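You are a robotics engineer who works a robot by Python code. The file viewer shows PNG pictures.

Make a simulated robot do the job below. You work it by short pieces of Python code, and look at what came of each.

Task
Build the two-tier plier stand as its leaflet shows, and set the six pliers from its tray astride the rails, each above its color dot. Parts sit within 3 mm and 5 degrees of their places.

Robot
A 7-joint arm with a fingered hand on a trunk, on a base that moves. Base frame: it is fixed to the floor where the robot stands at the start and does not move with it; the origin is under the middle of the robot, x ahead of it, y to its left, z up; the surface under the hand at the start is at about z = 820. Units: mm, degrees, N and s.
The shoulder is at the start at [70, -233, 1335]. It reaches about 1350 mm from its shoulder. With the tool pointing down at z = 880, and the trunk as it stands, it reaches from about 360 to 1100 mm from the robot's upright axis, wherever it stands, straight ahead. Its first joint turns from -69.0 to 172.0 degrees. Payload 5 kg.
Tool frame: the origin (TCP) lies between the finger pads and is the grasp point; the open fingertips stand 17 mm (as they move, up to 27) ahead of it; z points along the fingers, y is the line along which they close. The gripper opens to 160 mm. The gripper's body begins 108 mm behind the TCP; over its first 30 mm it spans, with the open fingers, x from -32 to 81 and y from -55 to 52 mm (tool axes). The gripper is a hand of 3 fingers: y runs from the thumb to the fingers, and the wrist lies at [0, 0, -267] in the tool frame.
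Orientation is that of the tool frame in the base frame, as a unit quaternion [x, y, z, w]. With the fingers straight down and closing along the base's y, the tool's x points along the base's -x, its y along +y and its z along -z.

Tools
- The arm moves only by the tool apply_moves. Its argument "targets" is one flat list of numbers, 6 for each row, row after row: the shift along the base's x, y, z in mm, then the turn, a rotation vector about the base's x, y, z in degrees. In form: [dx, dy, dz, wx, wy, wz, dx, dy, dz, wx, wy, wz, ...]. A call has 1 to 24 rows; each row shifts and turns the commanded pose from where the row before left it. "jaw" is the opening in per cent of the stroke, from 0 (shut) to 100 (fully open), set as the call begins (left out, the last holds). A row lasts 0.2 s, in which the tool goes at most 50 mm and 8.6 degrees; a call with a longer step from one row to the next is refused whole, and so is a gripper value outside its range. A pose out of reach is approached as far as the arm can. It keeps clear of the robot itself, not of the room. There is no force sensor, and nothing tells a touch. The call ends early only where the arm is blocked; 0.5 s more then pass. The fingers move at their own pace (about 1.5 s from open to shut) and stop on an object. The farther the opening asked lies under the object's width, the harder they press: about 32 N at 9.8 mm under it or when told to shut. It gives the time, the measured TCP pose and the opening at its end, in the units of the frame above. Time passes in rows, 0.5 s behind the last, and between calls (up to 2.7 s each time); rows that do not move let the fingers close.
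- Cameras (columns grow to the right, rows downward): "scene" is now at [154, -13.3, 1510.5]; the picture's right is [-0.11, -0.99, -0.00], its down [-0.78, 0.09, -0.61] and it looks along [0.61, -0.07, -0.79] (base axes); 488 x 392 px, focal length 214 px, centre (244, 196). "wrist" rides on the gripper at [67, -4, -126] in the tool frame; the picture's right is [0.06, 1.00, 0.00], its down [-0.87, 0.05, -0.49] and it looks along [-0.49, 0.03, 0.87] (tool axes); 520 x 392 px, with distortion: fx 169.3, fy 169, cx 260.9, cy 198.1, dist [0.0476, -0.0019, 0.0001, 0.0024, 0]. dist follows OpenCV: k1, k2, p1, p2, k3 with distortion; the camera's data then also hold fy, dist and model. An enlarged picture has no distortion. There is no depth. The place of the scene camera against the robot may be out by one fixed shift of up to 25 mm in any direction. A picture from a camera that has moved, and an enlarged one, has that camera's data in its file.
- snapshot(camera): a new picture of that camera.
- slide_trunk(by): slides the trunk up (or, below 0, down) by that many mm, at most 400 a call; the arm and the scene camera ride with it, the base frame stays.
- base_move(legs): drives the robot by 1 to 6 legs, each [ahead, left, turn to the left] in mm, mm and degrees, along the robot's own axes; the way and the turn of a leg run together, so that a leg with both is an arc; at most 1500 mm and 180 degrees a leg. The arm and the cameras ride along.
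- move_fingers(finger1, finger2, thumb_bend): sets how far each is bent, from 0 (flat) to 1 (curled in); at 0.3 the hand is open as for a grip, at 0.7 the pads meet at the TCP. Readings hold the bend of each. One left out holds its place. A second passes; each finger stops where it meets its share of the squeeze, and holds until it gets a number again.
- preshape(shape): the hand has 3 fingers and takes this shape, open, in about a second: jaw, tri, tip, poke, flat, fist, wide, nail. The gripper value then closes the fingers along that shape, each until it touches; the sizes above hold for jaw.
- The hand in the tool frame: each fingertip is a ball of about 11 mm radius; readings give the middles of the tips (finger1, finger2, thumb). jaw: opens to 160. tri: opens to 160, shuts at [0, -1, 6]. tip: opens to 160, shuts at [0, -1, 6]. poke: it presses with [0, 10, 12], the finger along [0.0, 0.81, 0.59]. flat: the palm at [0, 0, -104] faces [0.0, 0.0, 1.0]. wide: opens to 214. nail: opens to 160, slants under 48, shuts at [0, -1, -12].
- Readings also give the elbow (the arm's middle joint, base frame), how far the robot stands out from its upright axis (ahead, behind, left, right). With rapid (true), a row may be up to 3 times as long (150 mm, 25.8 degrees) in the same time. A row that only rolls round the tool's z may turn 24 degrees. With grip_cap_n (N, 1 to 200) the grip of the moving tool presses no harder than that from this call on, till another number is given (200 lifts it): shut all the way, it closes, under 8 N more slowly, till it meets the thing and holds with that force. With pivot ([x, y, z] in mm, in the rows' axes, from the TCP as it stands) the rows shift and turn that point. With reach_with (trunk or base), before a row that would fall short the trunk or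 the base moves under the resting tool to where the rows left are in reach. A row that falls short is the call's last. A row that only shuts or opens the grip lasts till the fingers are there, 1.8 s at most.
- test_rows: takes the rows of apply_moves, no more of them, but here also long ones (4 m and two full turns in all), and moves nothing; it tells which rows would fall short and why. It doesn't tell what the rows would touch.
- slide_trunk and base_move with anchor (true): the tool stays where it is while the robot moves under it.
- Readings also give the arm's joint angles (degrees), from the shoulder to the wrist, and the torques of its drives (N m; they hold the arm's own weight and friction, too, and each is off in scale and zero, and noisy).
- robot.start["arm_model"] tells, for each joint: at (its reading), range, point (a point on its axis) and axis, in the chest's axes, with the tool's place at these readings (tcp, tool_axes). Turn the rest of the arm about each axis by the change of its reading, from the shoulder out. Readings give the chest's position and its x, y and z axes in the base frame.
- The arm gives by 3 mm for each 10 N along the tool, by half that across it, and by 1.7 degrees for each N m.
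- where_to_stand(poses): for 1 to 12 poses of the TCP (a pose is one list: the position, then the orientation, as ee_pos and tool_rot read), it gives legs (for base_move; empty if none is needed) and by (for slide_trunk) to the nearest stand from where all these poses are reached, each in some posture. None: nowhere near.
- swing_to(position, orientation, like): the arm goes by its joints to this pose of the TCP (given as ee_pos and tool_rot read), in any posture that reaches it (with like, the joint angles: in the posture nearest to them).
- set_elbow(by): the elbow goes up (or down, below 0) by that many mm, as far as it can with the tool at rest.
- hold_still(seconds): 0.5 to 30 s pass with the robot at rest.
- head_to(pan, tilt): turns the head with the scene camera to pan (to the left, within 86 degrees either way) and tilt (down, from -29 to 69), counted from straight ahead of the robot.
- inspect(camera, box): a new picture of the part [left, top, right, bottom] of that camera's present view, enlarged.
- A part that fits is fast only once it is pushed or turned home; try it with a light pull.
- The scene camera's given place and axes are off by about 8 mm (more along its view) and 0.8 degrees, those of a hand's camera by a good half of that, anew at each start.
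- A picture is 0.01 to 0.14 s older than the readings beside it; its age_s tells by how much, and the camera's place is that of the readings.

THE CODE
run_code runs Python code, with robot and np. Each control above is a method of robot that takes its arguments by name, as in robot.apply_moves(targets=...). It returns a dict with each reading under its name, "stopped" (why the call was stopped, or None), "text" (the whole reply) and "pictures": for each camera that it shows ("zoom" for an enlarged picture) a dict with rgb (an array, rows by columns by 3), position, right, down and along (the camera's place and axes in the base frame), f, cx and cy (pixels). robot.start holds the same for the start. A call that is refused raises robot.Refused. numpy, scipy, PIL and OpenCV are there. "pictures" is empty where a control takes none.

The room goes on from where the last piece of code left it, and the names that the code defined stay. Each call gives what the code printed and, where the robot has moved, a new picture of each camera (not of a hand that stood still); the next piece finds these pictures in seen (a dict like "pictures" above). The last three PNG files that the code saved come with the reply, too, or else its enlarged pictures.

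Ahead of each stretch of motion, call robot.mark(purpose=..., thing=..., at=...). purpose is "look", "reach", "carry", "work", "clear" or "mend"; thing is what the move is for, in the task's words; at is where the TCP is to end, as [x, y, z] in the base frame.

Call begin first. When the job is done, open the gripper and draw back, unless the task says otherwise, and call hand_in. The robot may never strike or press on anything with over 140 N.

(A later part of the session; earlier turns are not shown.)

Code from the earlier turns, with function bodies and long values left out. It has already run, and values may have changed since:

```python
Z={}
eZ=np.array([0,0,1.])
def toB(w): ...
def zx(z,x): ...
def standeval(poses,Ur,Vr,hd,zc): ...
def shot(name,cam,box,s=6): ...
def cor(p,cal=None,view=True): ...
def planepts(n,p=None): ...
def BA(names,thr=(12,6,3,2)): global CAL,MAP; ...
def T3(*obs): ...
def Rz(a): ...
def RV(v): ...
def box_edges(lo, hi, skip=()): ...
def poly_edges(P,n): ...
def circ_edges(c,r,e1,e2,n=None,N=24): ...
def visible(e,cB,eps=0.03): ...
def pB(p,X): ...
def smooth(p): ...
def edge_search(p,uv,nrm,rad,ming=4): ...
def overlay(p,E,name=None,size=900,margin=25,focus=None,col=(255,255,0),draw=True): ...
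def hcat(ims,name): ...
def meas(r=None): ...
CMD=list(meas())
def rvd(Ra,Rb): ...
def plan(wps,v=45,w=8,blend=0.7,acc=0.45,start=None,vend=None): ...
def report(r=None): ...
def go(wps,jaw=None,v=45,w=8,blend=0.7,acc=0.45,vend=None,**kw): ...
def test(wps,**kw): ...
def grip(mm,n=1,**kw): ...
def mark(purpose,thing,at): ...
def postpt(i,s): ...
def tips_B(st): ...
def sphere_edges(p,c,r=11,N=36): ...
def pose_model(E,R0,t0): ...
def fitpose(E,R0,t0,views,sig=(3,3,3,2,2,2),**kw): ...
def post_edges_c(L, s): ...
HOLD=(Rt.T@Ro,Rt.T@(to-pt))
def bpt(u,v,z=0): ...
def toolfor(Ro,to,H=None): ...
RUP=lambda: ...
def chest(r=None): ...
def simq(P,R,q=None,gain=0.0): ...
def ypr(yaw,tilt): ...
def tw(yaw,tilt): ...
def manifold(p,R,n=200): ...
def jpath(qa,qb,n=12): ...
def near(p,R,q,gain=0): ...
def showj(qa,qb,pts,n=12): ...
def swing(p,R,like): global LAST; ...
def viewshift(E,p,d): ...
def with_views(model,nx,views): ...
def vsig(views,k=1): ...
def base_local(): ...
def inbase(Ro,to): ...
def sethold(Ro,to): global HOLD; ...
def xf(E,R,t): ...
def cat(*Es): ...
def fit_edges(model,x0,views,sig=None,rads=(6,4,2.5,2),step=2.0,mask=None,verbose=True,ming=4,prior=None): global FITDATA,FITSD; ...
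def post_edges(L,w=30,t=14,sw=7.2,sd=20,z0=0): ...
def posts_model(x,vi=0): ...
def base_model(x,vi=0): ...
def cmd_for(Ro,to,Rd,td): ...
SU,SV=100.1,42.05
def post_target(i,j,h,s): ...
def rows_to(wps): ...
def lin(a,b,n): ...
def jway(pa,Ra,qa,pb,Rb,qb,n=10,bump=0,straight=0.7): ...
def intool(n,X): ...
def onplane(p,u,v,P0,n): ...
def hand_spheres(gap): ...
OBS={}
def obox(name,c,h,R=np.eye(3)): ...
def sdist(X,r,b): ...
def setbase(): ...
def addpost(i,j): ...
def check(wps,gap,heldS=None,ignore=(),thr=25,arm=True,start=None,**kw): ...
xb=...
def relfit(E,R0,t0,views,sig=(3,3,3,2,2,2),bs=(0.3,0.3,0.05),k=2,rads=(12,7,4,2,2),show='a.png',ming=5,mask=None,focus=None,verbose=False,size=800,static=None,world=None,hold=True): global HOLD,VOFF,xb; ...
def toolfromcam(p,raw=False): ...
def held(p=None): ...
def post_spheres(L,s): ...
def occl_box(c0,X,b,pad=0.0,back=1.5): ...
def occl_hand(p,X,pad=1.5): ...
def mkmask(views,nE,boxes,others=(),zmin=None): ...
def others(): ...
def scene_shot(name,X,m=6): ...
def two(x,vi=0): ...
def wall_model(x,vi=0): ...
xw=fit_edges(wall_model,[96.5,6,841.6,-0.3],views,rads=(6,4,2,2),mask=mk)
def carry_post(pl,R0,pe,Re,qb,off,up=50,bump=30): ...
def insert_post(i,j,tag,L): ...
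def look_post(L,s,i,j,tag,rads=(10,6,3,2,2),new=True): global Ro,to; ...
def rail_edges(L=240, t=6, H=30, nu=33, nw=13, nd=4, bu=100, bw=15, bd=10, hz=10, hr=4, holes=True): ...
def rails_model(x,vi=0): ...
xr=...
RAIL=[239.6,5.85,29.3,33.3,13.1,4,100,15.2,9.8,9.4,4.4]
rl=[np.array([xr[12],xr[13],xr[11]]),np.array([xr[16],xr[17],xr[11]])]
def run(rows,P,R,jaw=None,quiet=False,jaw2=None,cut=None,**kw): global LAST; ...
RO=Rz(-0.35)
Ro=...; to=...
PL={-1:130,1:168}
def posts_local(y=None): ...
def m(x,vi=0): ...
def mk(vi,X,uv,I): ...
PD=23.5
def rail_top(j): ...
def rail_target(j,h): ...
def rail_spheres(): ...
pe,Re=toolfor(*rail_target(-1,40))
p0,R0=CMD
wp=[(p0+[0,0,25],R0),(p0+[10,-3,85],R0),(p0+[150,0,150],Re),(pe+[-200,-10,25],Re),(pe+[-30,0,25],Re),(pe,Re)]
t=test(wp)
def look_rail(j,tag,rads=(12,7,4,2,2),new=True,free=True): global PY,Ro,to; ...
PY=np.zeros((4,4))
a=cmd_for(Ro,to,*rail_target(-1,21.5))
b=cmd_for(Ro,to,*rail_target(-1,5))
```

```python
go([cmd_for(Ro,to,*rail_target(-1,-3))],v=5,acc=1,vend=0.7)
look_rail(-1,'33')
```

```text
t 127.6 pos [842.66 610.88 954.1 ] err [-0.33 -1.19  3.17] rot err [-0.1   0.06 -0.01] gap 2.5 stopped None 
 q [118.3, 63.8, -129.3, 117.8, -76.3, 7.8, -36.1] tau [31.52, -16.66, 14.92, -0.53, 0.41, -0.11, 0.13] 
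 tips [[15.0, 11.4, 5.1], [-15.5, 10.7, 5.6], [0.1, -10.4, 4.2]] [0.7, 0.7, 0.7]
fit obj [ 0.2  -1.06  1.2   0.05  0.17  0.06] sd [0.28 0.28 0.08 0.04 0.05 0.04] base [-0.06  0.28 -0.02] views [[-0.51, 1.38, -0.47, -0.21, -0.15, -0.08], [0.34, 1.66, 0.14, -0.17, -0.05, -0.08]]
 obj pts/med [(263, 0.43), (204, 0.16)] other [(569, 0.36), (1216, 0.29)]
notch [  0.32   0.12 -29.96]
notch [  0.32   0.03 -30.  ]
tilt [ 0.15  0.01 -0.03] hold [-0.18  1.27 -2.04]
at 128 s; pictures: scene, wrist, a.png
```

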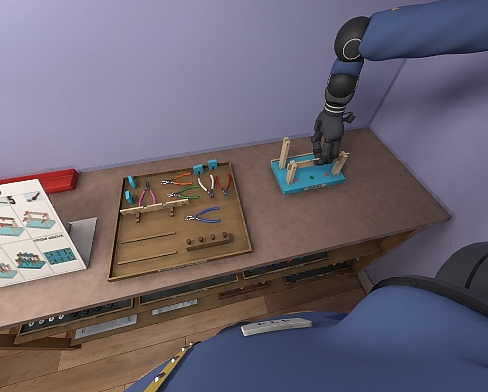

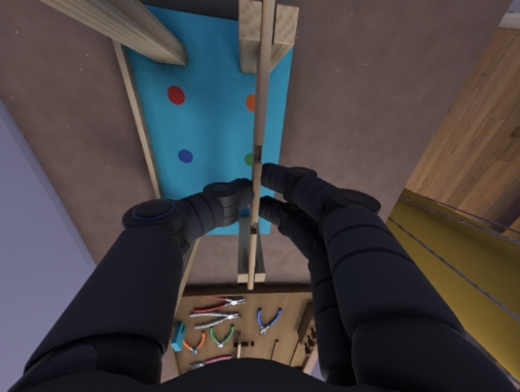

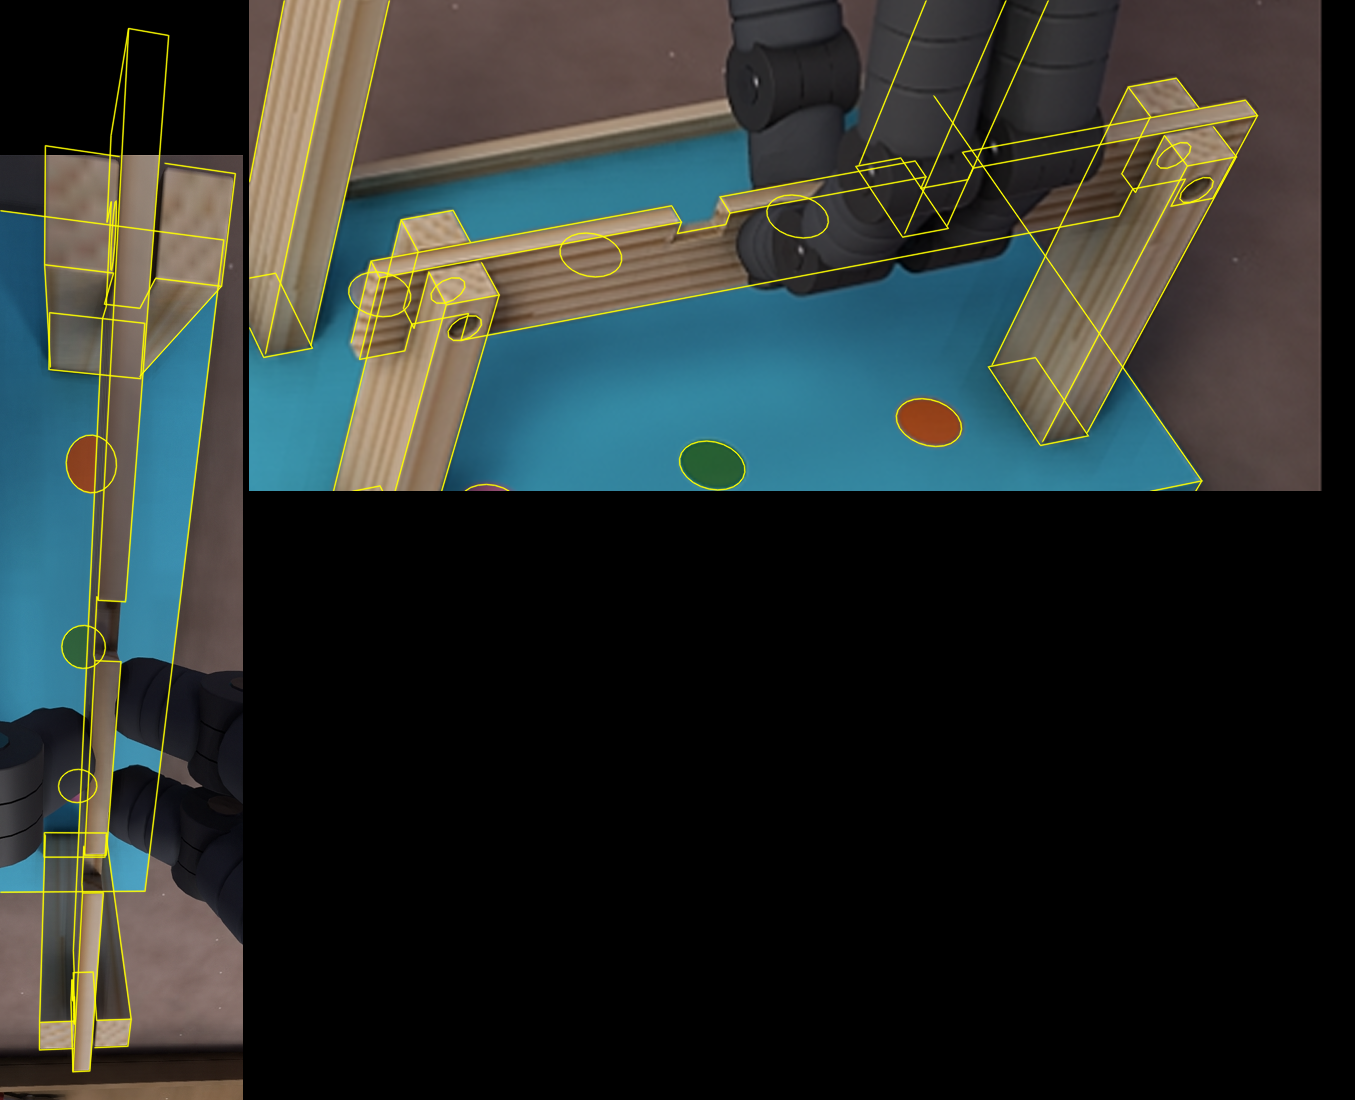

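```python
def addrail(j): obox('srail%d'%j,bpt(0,j*SV,rail_top(j)-15),[120,3,15],Rz(xb[3]))
addrail(-1)
RR2=Rz(-0.35)@RV([-4.3,0,0])@zx([0,0,-1],[1,0,0])
g=rl[1]+[0,0.3,-7+5]
p0,R0=CMD
wp=[(p0+[0,0,30],R0),(p0+[-40,-5,85],R0),(p0+[-200,-5,85],RR2),(g+[120,0,110],RR2),(g+[0,0,60],RR2),(g,RR2)]
check(wp,18,thr=50,vend=0.2);t=test(wp)
assert 'every row is in reach' in t['text']
mark('clear','rail',p0+[0,0,60])
grip(18)
mark('reach','rail',g)
go(wp,vend=0.2)
shot('w34','wrist',[170,0,340,300],s=5);scene_shot('s34',rails_model(xr[:20])[:,0],12)
views=[cor(Z['w34']),cor(Z['s34'])];E=rail_edges(*RAIL)
Ro,to=relfit(E,RO,rl[1],views,sig=(.01,.01,.01,2,.01,.01),world=wall_model(xw),ming=6,mask=mkmask(views,len(E),[(rl[1]-[0,0,15],np.array([120,3,15]),RO)]),k=3);print(HOLD)
```

```text
20 rows; nearest (mm,row,part): {'srail-1': (5.1, 0.5, 1), 'rail2': (6.6, 20, 1), 'trayfloor': (10.6, 20, 3), 'bench': (16.2, 20, 3), 'post-11': (48.7, 4.5, 3)}
19 rows: every row is in reach
fingertips at the last pose, as now bent (base frame): [[632.0, 108.0, 850.0], [616.0, 133.0, 849.0], [643.0, 132.0, 849.0]]
t 128.7 pos [844.34 610.54 952.5 ] err [ 1.35 -1.53  1.57] rot err [-0.    0.11 -0.01] gap 19.4 stopped None 
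 q [118.2, 63.9, -129.3, 117.9, -76.2, 7.7, -36.0] tau [34.06, -15.86, 17.45, -2.42, 0.21, 0.02, 0.03] 
 tips [[15.4, 18.6, 5.9], [-14.7, 18.8, 6.2], [-0.8, -20.5, 4.0]] [0.66, 0.66, 0.65]
t 133.8 pos [228.13 604.93 854.3 ] err [-0.72 -0.65  0.52] rot err [-0.01 -0.04  0.14] gap 19.5 stopped None 
 q [98.2, 3.8, -114.9, 97.9, -64.2, 8.8, 9.4] tau [51.67, 1.57, 16.26, -2.61, 0.34, 0.22, -0.04] 
 tips [[14.8, 20.3, 6.3], [-14.7, 18.8, 6.2], [-0.8, -20.5, 4.0]] [0.66, 0.66, 0.65]
fit obj [ 0.   -0.   -0.    0.25 -0.   -0.  ] sd [0.01 0.01 0.01 0.06 0.01 0.01] base [-0. -0.  0.] views [[-0.86, -0.68, -1.29, 0.1, 0.44, 0.01], [0.82, -0.46, -0.57, -0.0, 0.06, 0.02]]
 obj pts/med [(374, 0.26), (300, 0.14)] other [(92, 0.22), (148, 0.06)]
(array([[ 1.  ,  0.  ,  0.01],
       [ 0.  , -1.  ,  0.08],
       [ 0.01, -0.08, -1.  ]]), array([-0.28,  0.86,  0.69]))
at 134 s; pictures: scene, wrist, a.png
```

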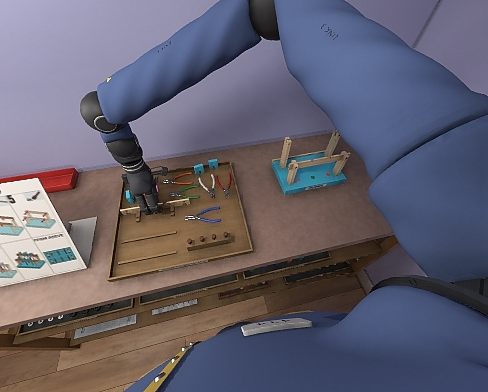

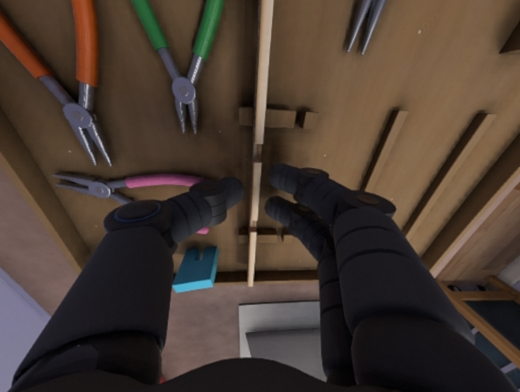

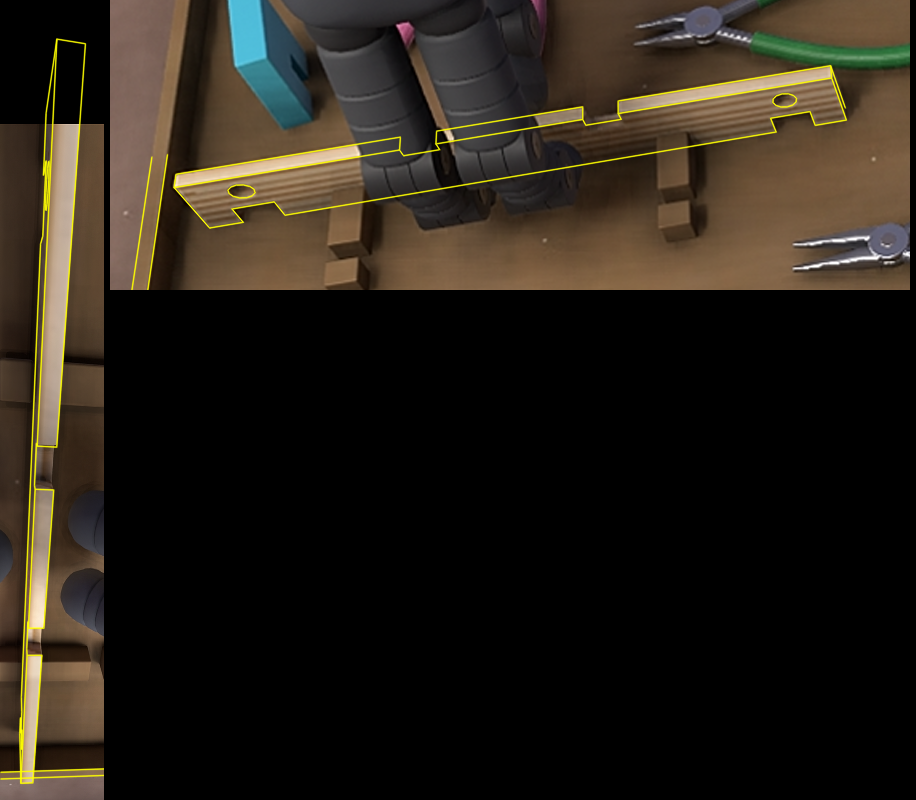

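```python
grip(0)
HOLD=(HOLD[0],np.array([-0.3,1.2,-1.5]))
OBS.pop('rail2')
pe,Re=toolfor(*rail_target(1,39));p0,R0=CMD
wp=[(p0+[0,0,25],R0),(p0+[10,0,85],R0),(p0+[130,15,175],Re),(pe+[-220,-10,25],Re),(pe+[-30,0,25],Re),(pe,Re)]
check(wp,3,rail_spheres(),thr=50);t=test(wp)
assert 'every row is in reach' in t['text']
mark('carry','rail',pe-[0,0,39])
go(wp,vend=0.25)
look_rail(1,'35',rads=(16,9,5,2,2))
```

```text
t 135.1 pos [228.25 604.74 854.2 ] err [-0.6  -0.84  0.42] rot err [-0.01 -0.04  0.14] gap 2.7 stopped None 
 q [98.2, 3.8, -114.9, 97.9, -64.3, 8.8, 9.4] tau [52.43, 0.8, 16.73, -1.83, 0.35, -0.05, 0.13] 
 tips [[14.8, 11.3, 6.0], [-15.2, 9.8, 5.8], [0.4, -12.9, 3.5]] [0.7, 0.7, 0.69]
18 rows; nearest (mm,row,part): {'trayfloor': (3.6, 0.25, 99), 'post-11': (8.5, 18, 99), 'post11': (8.5, 18, 99), 'bench': (9.2, 0.25, 99), 'tL': (11.2, 0.25, 99), 'div1': (26.9, 0.75, 99)}
18 rows: every row is in reach
fingertips at the last pose, as now bent (base frame): [[1032.0, -364.0, 1027.0], [1016.0, -338.0, 1027.0], [1044.0, -338.0, 1027.0]]
t 139.4 pos [ 839.3   693.64 1032.4 ] err [-0.98 -1.5   1.09] rot err [-0.    0.14  0.19] gap 2.8 stopped None 
 q [126.3, 56.3, -133.4, 107.8, -76.0, 17.7, -40.8] tau [37.84, -19.03, 17.86, -4.15, -0.16, 0.03, 0.17] 
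 tips [[15.5, 10.1, 6.0], [-15.1, 9.1, 5.9], [0.0, -11.6, 4.1]] [0.7, 0.7, 0.69]
fit obj [ 1.11  0.46  0.08  1.47 -0.64 -1.24] sd [0.28 0.28 0.07 0.04 0.03 0.04] base [-0.15  0.07  0.01] views [[-1.12, 0.61, 0.02, -0.13, -0.09, -0.01], [0.44, -0.25, -0.8, -0.03, -0.05, -0.08]]
 obj pts/med [(342, 0.41), (320, 0.33)] other [(509, 0.27), (1420, 0.34)]
notch [0.4  2.35 9.66]
notch [ 0.37 -0.92 11.51]
tilt [ 1.51 -0.54 -0.93] hold [-0.1   0.41 -1.59]
at 139 s; pictures: scene, wrist, a.png
```

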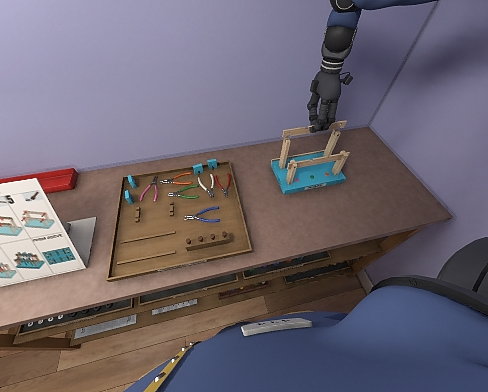

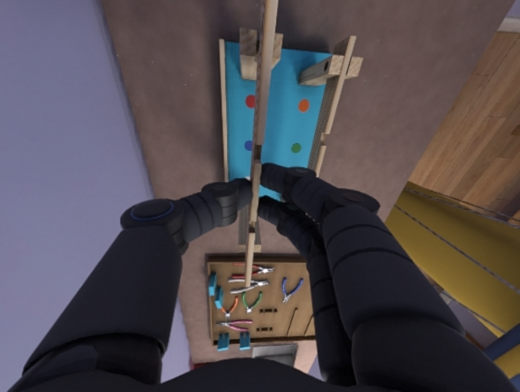

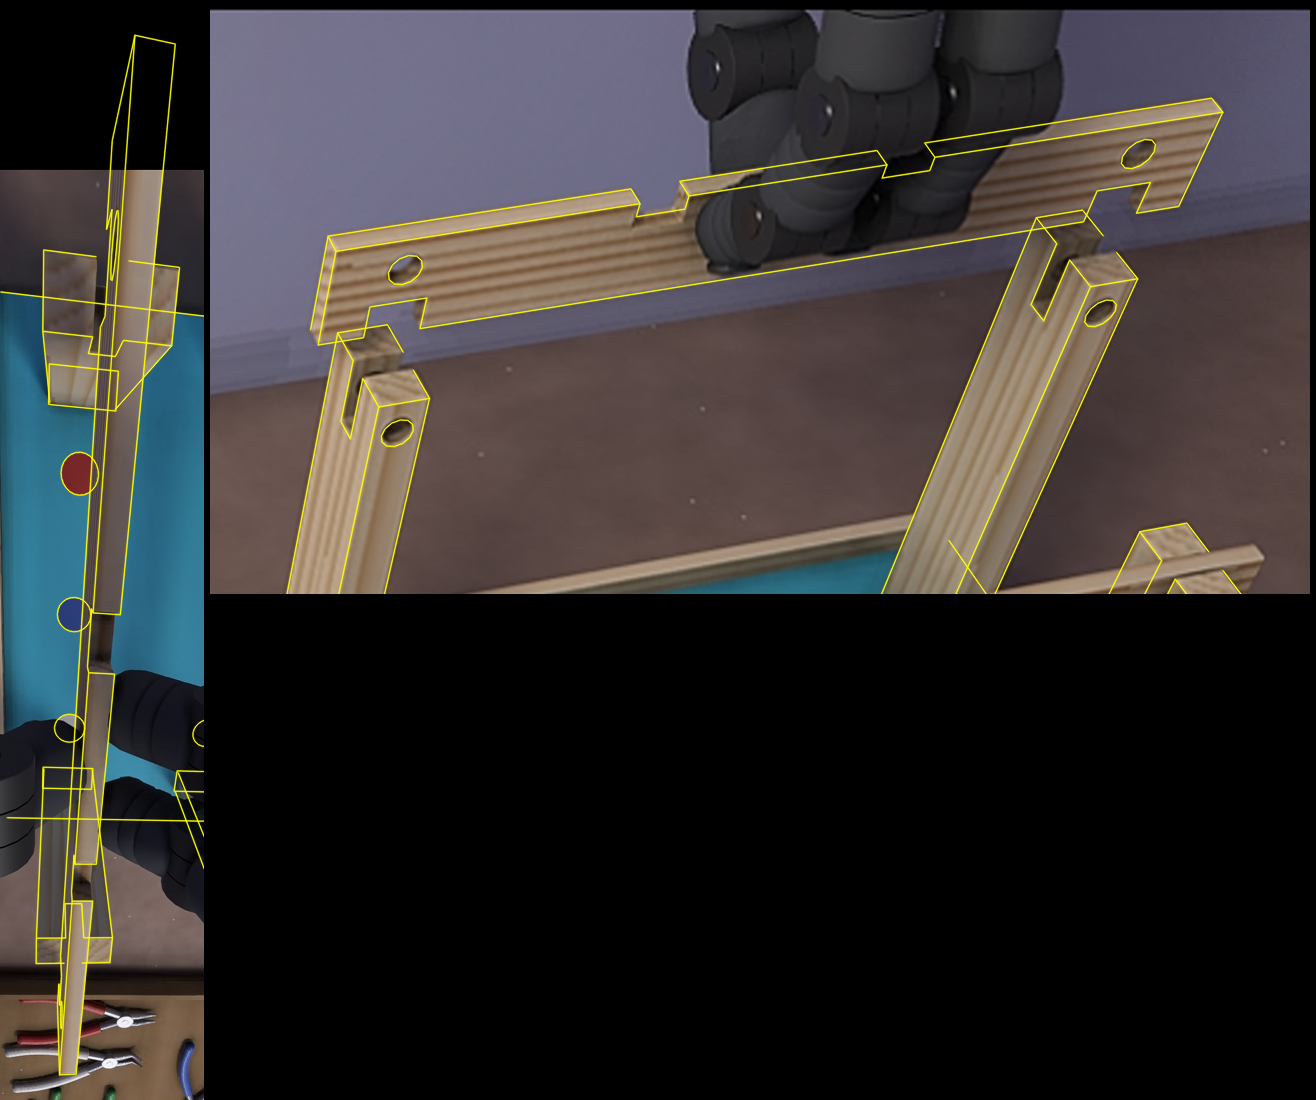

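```python
def refit_posts(tag,extra=()):
    global PY
    views=[cor(Z['w'+tag]),cor(Z['s'+tag])];n1=len(posts_local())//4
    def m(x,vi=0): return xf(cat(posts_local(x),base_local()),Rz(xb[3]),xb[:3])
    def mk(vi,X,uv,I):
        c0=toB(views[vi]['position']);bad=occl_hand(views[vi],X)
        for k,n in enumerate(['post-1-1','post1-1','post-11','post11']): bad|=((I//n1)!=k)&occl_box(c0,X,OBS[n],1,3)
        for b in list(extra)+[OBS[n] for n in OBS if n.startswith(('srail','spin','sdiv'))]: bad|=occl_box(c0,X,b,1,2)
        return ~bad
    M=with_views(m,16,views)
    y=fit_edges(M,np.r_[PY.ravel(),np.zeros(12)],views,sig=np.r_[[.3,.3,.3,.3]*4,vsig(views,2)],mask=mk,rads=(6,4,2,2),verbose=False)
    PY=y[:16].reshape(4,4);print(PY,[round(float(np.median(abs(e))),2) for e in FITDATA[1]])
refit_posts('35',[(to+Ro@[0,0,-15],np.array([120,3,15]),Ro)])
def post_top(k):
    i,j=[(-1,-1),(1,-1),(-1,1),(1,1)][k];return RV(PY[k,:3])@[0,0,PL[j]]+[i*SU,j*SV,-PD+PY[k,3]]
print(post_top(2),post_top(3))
def rail_target(j,h):
    a,b=(post_top(0),post_top(1)) if j<0 else (post_top(2),post_top(3));d=b-a
    return Rz(xb[3]+np.degrees(np.arctan2(d[1],d[0]))),bpt(*((a+b)/2+[0,0,h]))
look_rail(1,'35',new=False)
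a=cmd_for(Ro,to,*rail_target(1,33));b=cmd_for(Ro,to,*rail_target(1,22.5))
run(*rows_to([a]+lin(a,b,2)))
look_rail(1,'36')
```

```text
[[ 0.2   0.02  0.23 -0.1 ]
 [ 0.11  0.07  0.07 -0.43]
 [ 0.14  0.11  0.11  0.21]
 [ 0.1   0.12 -0.1  -0.13]] [0.18, 0.31]
[-99.78  41.64 144.71] [100.47  41.76 144.37]
fit obj [ 1.   -0.16 -0.15  0.12  0.14  0.04] sd [0.28 0.28 0.06 0.04 0.03 0.04] base [-0.23  0.06 -0.01] views [[-1.63, 0.27, 0.18, -0.08, -0.22, -0.03], [0.14, 0.37, -0.41, -0.09, -0.08, -0.08]]
 obj pts/med [(339, 0.38), (321, 0.32)] other [(508, 0.18), (1427, 0.31)]
notch [0.66 2.41 9.55]
notch [ 0.63 -0.76 11.22]
tilt [ 1.5  -0.49 -0.9 ] hold [-0.26  0.42 -1.39]
t 140.4 pos [ 840.35  692.86 1014.5 ] err [ 0.13 -1.81  1.05] rot err [-0.06  0.15  0.1 ] gap 2.8 stopped None 
 q [124.4, 55.9, -133.5, 106.8, -75.4, 18.1, -42.2] tau [39.31, -17.25, 18.04, -3.52, 0.01, 0.09, -0.04] 
 tips [[15.0, 10.6, 5.0], [-15.1, 9.1, 5.9], [0.0, -11.6, 4.1]] [0.7, 0.7, 0.69]
fit obj [ 0.02 -1.02  0.31  0.23  0.14 -0.09] sd [0.29 0.28 0.06 0.04 0.03 0.04] base [-0.04  0.31  0.01] views [[-0.37, 1.81, -0.05, -0.31, -0.16, 0.1], [0.31, 0.91, 0.02, -0.16, -0.08, -0.08]]
 obj pts/med [(332, 0.38), (303, 0.37)] other [(476, 0.34), (1384, 0.3)]
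notch [ 0.12 -1.19 -8.12]
notch [ 0.12 -1.88 -7.5 ]
tilt [-0.01 -0.18 -0.2 ] hold [-0.24  0.4  -1.57]
at 140 s; pictures: scene, wrist, a.png
```

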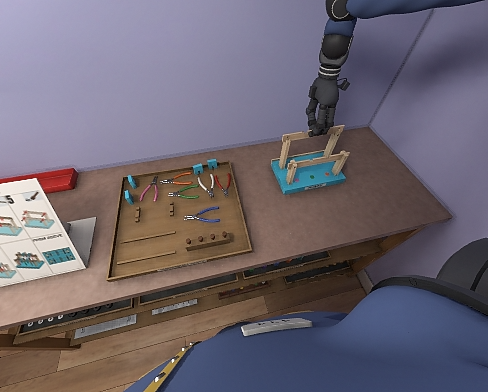

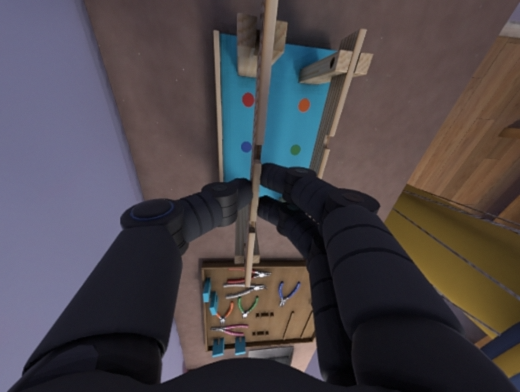

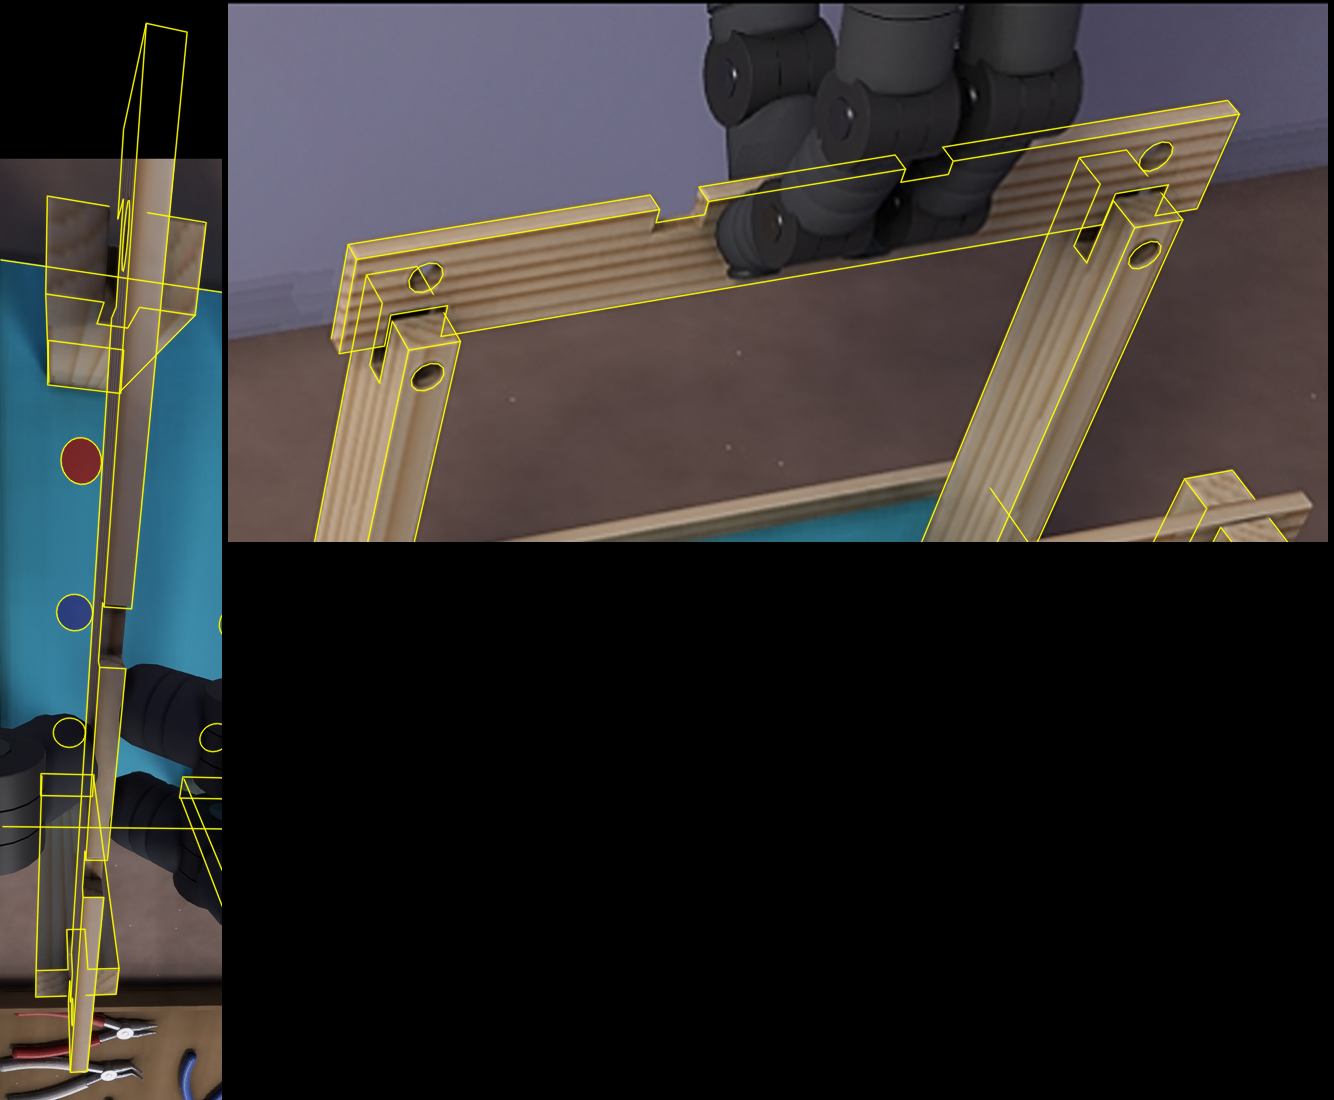

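```python
a=cmd_for(Ro,to,*rail_target(1,22));b=cmd_for(Ro,to,*rail_target(1,14))
run(*rows_to([a,a]+lin(a,b,2)))
look_rail(1,'37')
```

```text
t 141.7 pos [ 839.7   694.45 1006.4 ] err [-0.8  -1.41  1.1 ] rot err [-0.07 -0.03 -0.14] gap 2.8 stopped None 
 q [123.7, 55.9, -133.5, 106.5, -74.9, 17.7, -42.3] tau [39.35, -17.72, 17.78, -3.73, -0.11, -0.07, 0.0] 
 tips [[15.0, 10.6, 5.0], [-15.1, 9.1, 5.9], [0.0, -11.6, 4.1]] [0.7, 0.7, 0.69]
fit obj [0.17 0.13 1.17 0.21 0.32 0.11] sd [0.29 0.28 0.06 0.04 0.03 0.04] base [-0.12  0.08 -0.03] views [[-0.73, 0.24, -0.82, -0.25, -0.31, -0.14], [-0.25, 1.01, 0.4, -0.2, -0.13, -0.08]]
 obj pts/med [(301, 0.46), (278, 0.3)] other [(434, 0.24), (1371, 0.28)]
notch [  0.88  -0.03 -15.85]
notch [  0.88  -0.11 -15.96]
tilt [-0.12  0.03 -0.02] hold [-0.22  0.41 -1.66]
at 142 s; pictures: scene, wrist, a.png
```

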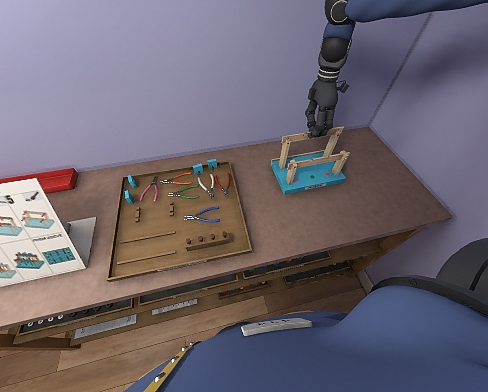

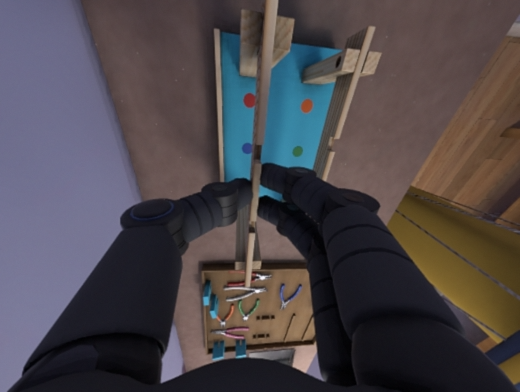

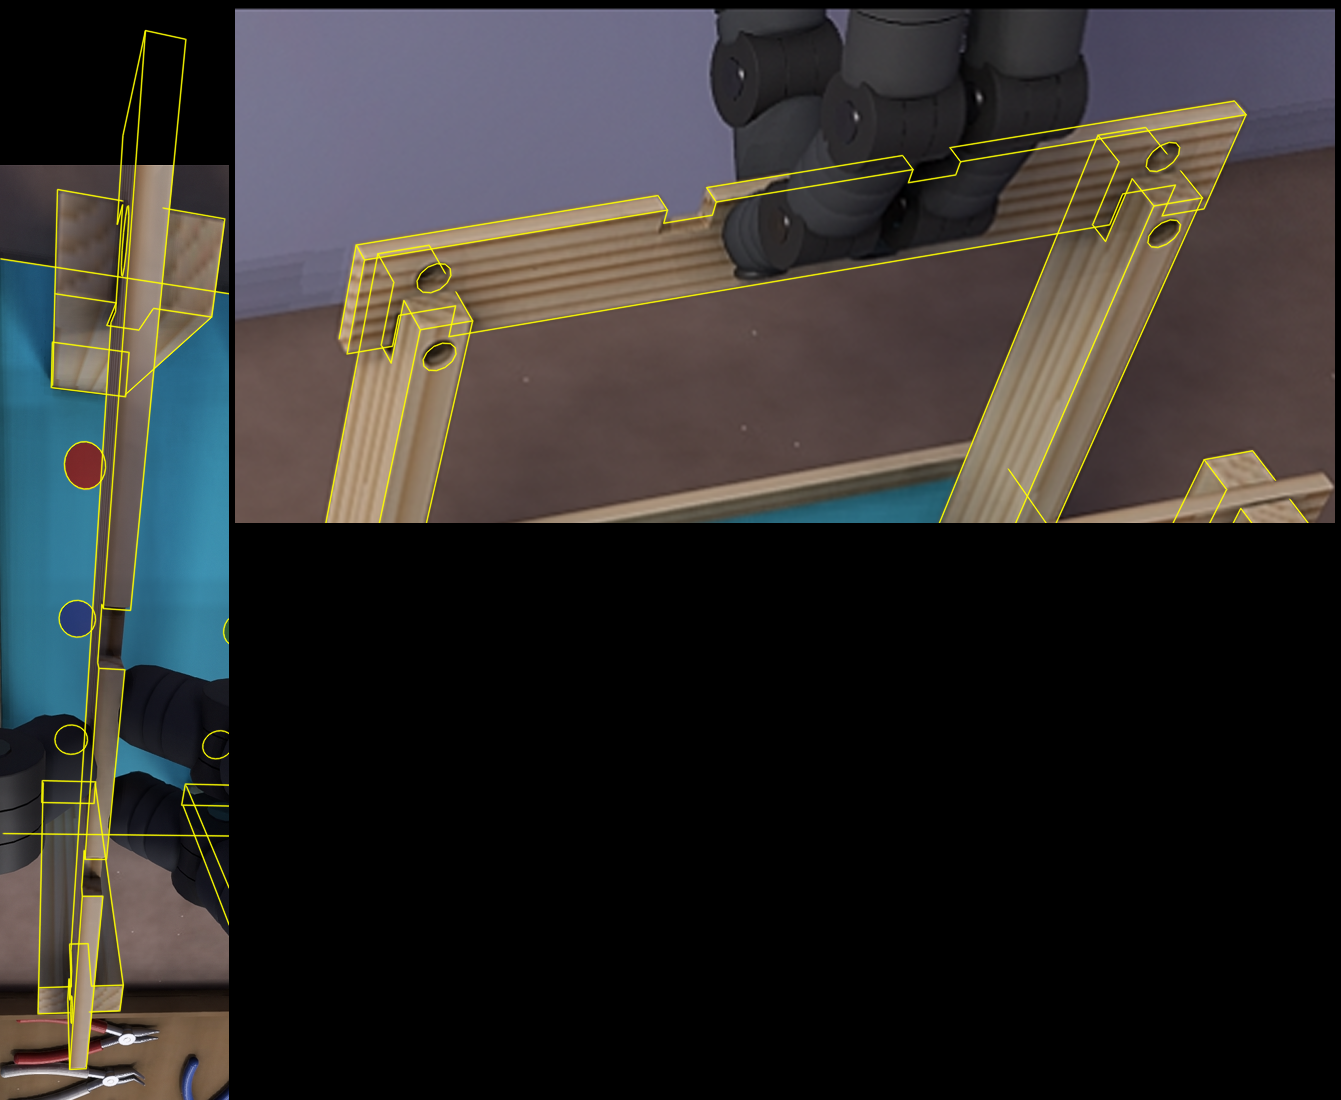

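```python
a=cmd_for(Ro,to,*rail_target(1,12));b=cmd_for(Ro,to,*rail_target(1,-3))
run(*rows_to([a]+lin(a,b,4)))
look_rail(1,'38')
```

```text
t 143.0 pos [840.48 694.2  991.7 ] err [ 0.53 -1.31  3.45] rot err [-0.19  0.   -0.2 ] gap 2.9 stopped None 
 q [122.3, 56.0, -133.4, 106.4, -74.0, 16.7, -42.2] tau [35.3, -15.86, 15.02, -2.25, 0.01, -0.14, -0.07] 
 tips [[15.0, 10.6, 5.0], [-15.1, 9.1, 5.9], [0.0, -11.6, 4.1]] [0.7, 0.71, 0.69]
fit obj [ 0.58 -0.38 -0.14  0.45  0.33  0.12] sd [0.28 0.28 0.06 0.04 0.04 0.04] base [-0.02  0.07 -0.01] views [[-0.21, 0.58, 0.54, -0.15, -0.04, -0.07], [0.29, -0.42, -0.67, -0.07, -0.09, -0.09]]
 obj pts/med [(274, 0.46), (219, 0.29)] other [(515, 0.42), (1382, 0.29)]
notch [  0.78  -0.11 -29.79]
notch [  0.78  -0.15 -30.07]
tilt [ 0.18  0.08 -0.01] hold [ 0.22  0.51 -2.05]
at 143 s; pictures: scene, wrist, a.png
```

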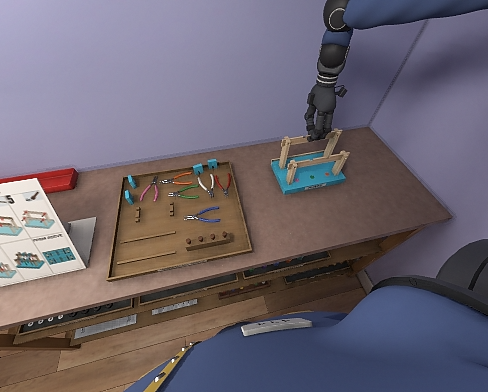

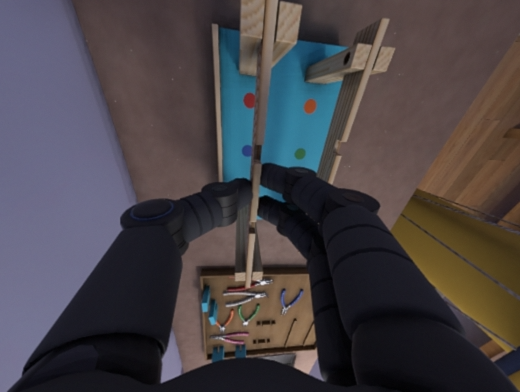

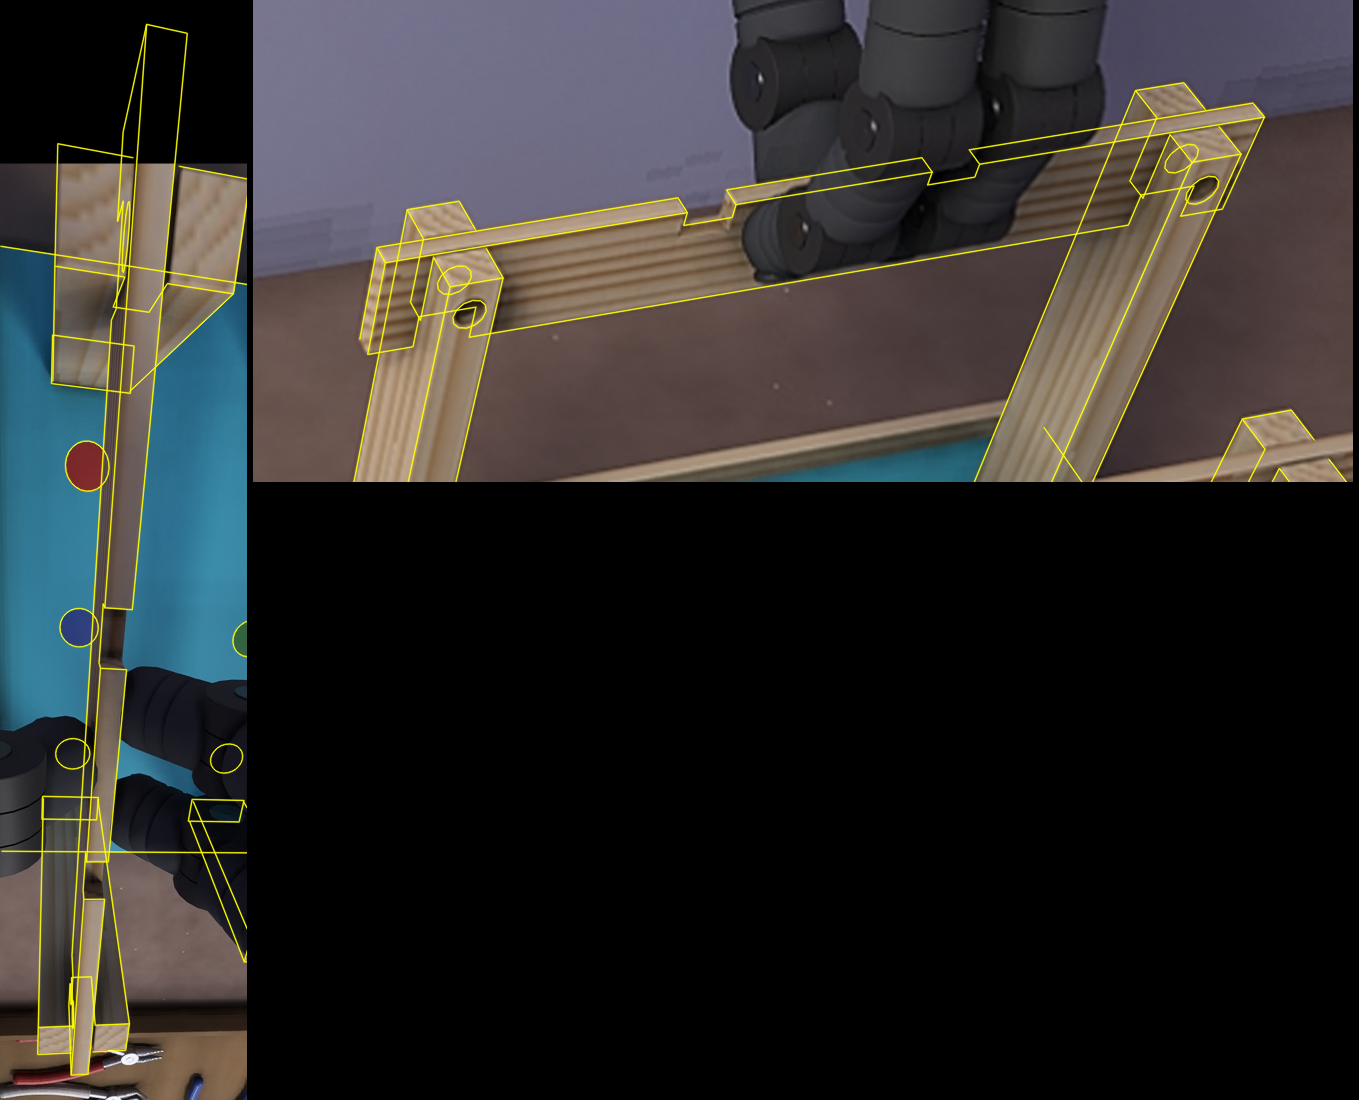

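```python
addrail(1)
shot('s38t','scene',[105,155,260,290])
def cyl_edges(cB,c,ax,r,z0,z1,caps=(1,1),r1=None):
    # silhouettes and rims of a cylinder/cone piece; c on axis, ax unit
    ax=np.array(ax,float);r1=r if r1 is None else r1;d=cB-c;d=d-ax*(d@ax);L=np.linalg.norm(d);d/=L;e=np.cross(ax,d);E=[];a=np.arccos(min(r/L,1))
    for s in(-1,1):
        n=d*np.cos(a)+s*e*np.sin(a);E.append((c+ax*z0+n*r,c+ax*z1+n*r1,d,d))
    t=np.arange(17)*2*np.pi/16;k=2/(1+np.cos(np.pi/16))
    for z,rr,sg_,on in((z0,r,-1,caps[0]),(z1,r1,1,caps[1])):
        if on:
            for i in range(16):
                n=[d*np.cos(x)+e*np.sin(x) for x in(t[i],t[i+1],(t[i]+t[i+1])/2)]
                E.append((c+ax*z+n[0]*rr*k,c+ax*z+n[1]*rr*k,n[2],ax*sg_ if on==1 else n[2]))
    return cat(E)
def pins_model(x,vi):
    rh,lh,rs,ch,zt=x[:5];cB=toB(views[vi]['position']);out=[]
    for k in range(4):
        c=np.array([x[5+2*k],x[6+2*k],zt])
        out+=[cyl_edges(cB,c,[0,0,1],rh,-lh,-ch),cyl_edges(cB,c,[0,0,1],rs,859.5-zt,-lh-4,(2,0))]
    return cat(*out)
views=[cor(Z[n]) for n in('s38t','s1','w1','w5')]
hcat([overlay(v,cat([(np.array([a,423,860.]),np.array([a,423,885.]),eZ,eZ) for a in(330,470)]),None,700,draw=False) for v in views[:2]],'a.png')
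hcat([overlay(v,cat([(np.array([a,423,850.]),np.array([a,423,885.]),eZ,eZ) for a in(330,470)]),None,700,draw=False) for v in views[2:]],'b.png')
x0=np.r_[7,16,3.8,1.2,883,343.5,424,381.7,423.8,419.8,423.6,458,423.4]
M=with_views(pins_model,13,views)
xn=fit_edges(M,np.r_[x0,np.zeros(24)],views,sig=np.r_[[2]*13,vsig(views)],rads=(8,5,3,2),ming=3,step=1,verbose=False)
print(xn[:13],FITSD[:13],[round(float(np.median(abs(e))),2) for e in FITDATA[1]])
hcat([overlay(views[i],M(xn,i),None,700) for i in(0,2)],'c.png')
```

```text
[  6.96  14.41   4.     1.84 883.96 342.87 424.26 380.91 424.04 418.97 423.81 457.   423.56] [0.01 1.16 0.03 1.16 1.16 0.34 0.37 0.35 0.37 0.36 0.37 0.37 0.38] [0.14, 0.12, 0.2, 0.45]
at 143 s; pictures: a.png, b.png, c.png
```

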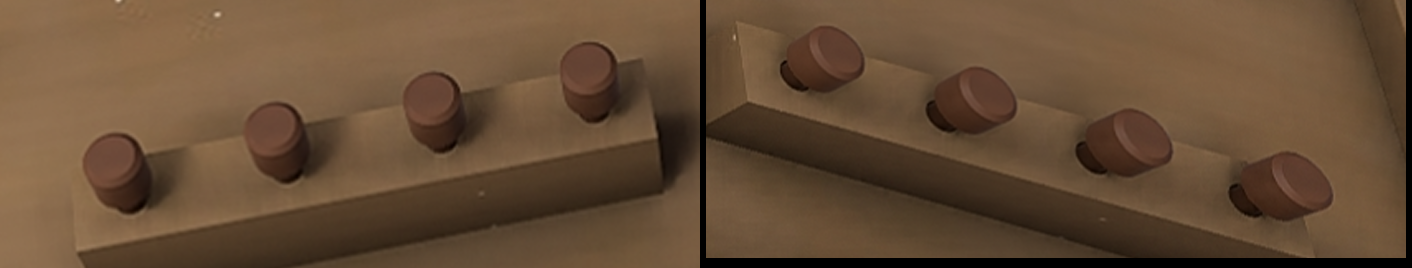

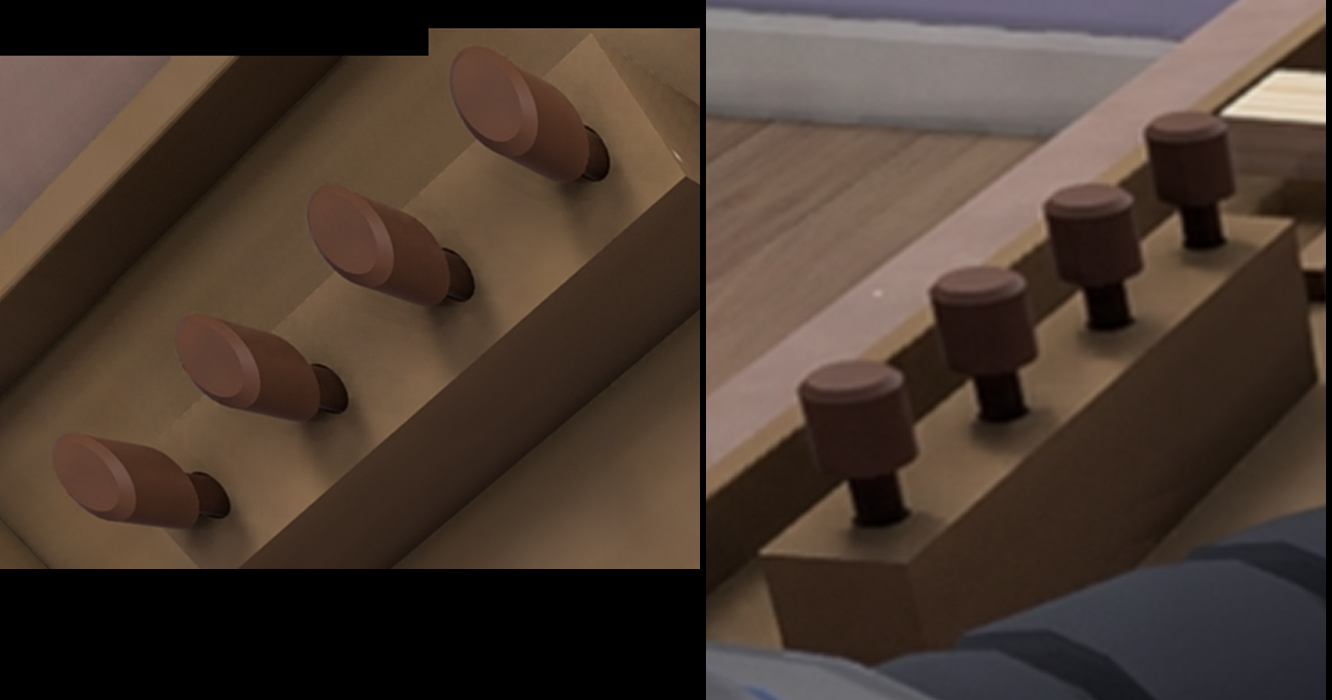

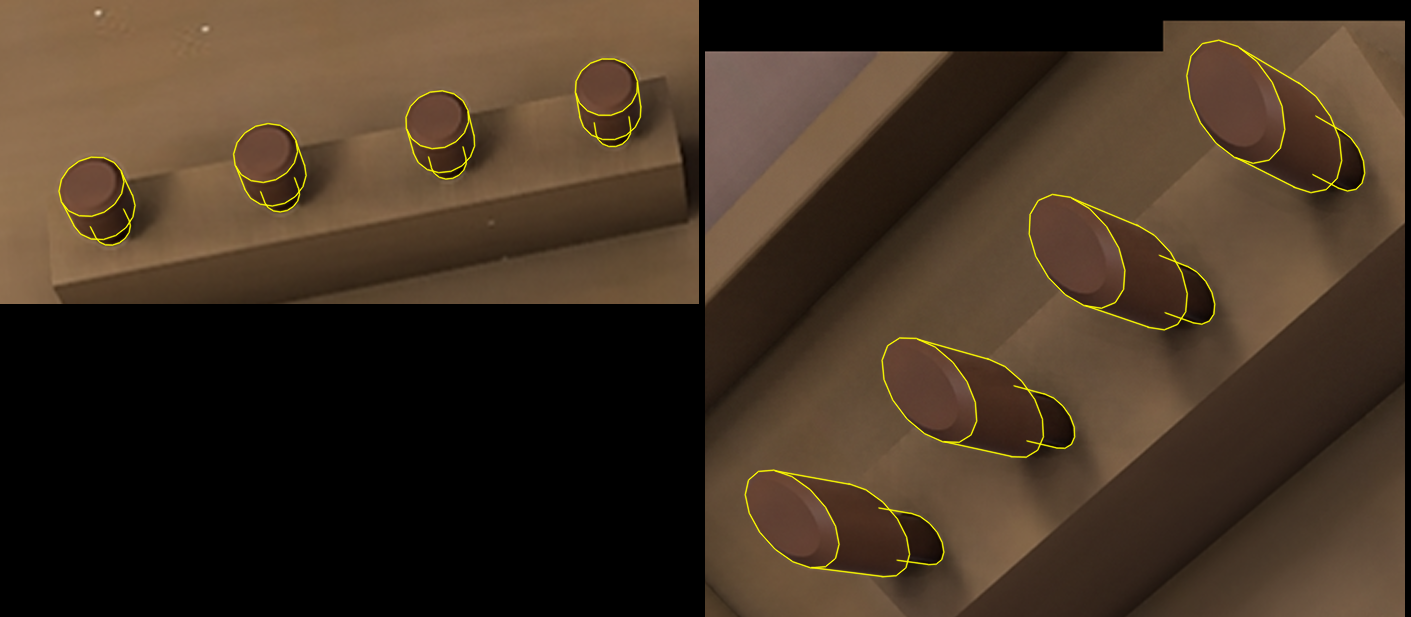

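```python
PINS=xn[5:13].reshape(4,2)
def hole(k): return bpt(*(post_top(k)+[0,-15,-10]))
RH=Rz(xb[3])@zx([0,1,-0.07],[0,0,1])
PP={'pick1':([343,424,886],zx([0,0,-1],[1,0,0])),'pick4':([457,424,886],zx([0,0,-1],[1,0,0])),'pick4V':([457,424,886],zx([0,0,-1],[0,1,0])),'pick4-V':([457,424,886],zx([0,0,-1],[0,-1,0]))}
for k in range(4): PP['h%d'%k]=(hole(k)+[0,-75,0],RH)
print(list(PP))
for zc in(1335,1400,1470,1540):
    m,q=standeval(PP,445,-31,5.8,zc);print(zc,m.round());print(q.round())
```

```text
['pick1', 'pick4', 'pick4V', 'pick4-V', 'h0', 'h1', 'h2', 'h3']
1335 [14.  6.  6.  6.  2. 12.  4. 14.]
[[ 101.   10. -115.  130.  -65.   -6.   32.]
 [ 100.   23. -117.  138.  -67.  -10.   26.]
 [ 100.   23. -117.  138.  -67.  -10.  -64.]
 [ 100.   23. -117.  138.  -67.  -10.  116.]
 [ -30.   55.  -35.  142.   61.  -17.  104.]
 [ -39.   12.   40.  132.  -22.   -6.  125.]
 [ -13.   60.  -41.  140.   61.  -29.  108.]
 [  33.   91.  -99.  130.   69.  -21.  144.]]
1400 [18. 10. 10. 10.  9. 18. 10. 20.]
[[  94.   10. -117.  126.  -66.  -12.   28.]
 [  92.   23. -119.  134.  -68.  -17.   22.]
 [  92.   23. -119.  134.  -68.  -17.  -68.]
 [  92.   23. -119.  134.  -68.  -17.  112.]
 [ -28.   54.  -39.  135.   61.  -12.  108.]
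 [ -37.    8.   38.  126.  -23.   -1.  119.]
 [ -14.   57.  -43.  134.   61.  -23.  111.]
 [ -37.   80.  -25.  124.   62.  -16.  142.]]
1470 [18. 15. 15. 15. 18. 25. 18. 26.]
[[  86.   10. -118.  121.  -66.  -18.   24.]
 [  84.   24. -119.  129.  -68.  -23.   17.]
 [  84.   24. -119.  129.  -68.  -23.  -73.]
 [  84.   24. -119.  129.  -68.  -23.  107.]
 [ -27.   51.  -41.  126.   60.   -8.  112.]
 [ -35.    5.   37.  119.  -25.    4.  112.]
 [ -14.   54.  -46.  126.   60.  -17.  115.]
 [ -36.   68.  -21.  118.   53.  -10.  140.]]
1540 [18. 18. 17. 17. 26. 29. 26. 33.]
[[  78.   11. -118.  115.  -66.  -23.   18.]
 [  77.   25. -119.  123.  -66.  -28.   11.]
 [  76.   25. -118.  123.  -67.  -29.  -80.]
 [  75.   25. -117.  123.  -67.  -29.  100.]
 [ -26.   46.  -40.  117.   58.   -3.  116.]
 [ -35.    6.   33.  111.  -22.   10.  108.]
 [ -17.   49.  -43.  118.   56.  -11.  117.]
 [ -33.   59.  -21.  110.   47.   -3.  138.]]
at 143 s; pictures: none, as the robot has not moved
```

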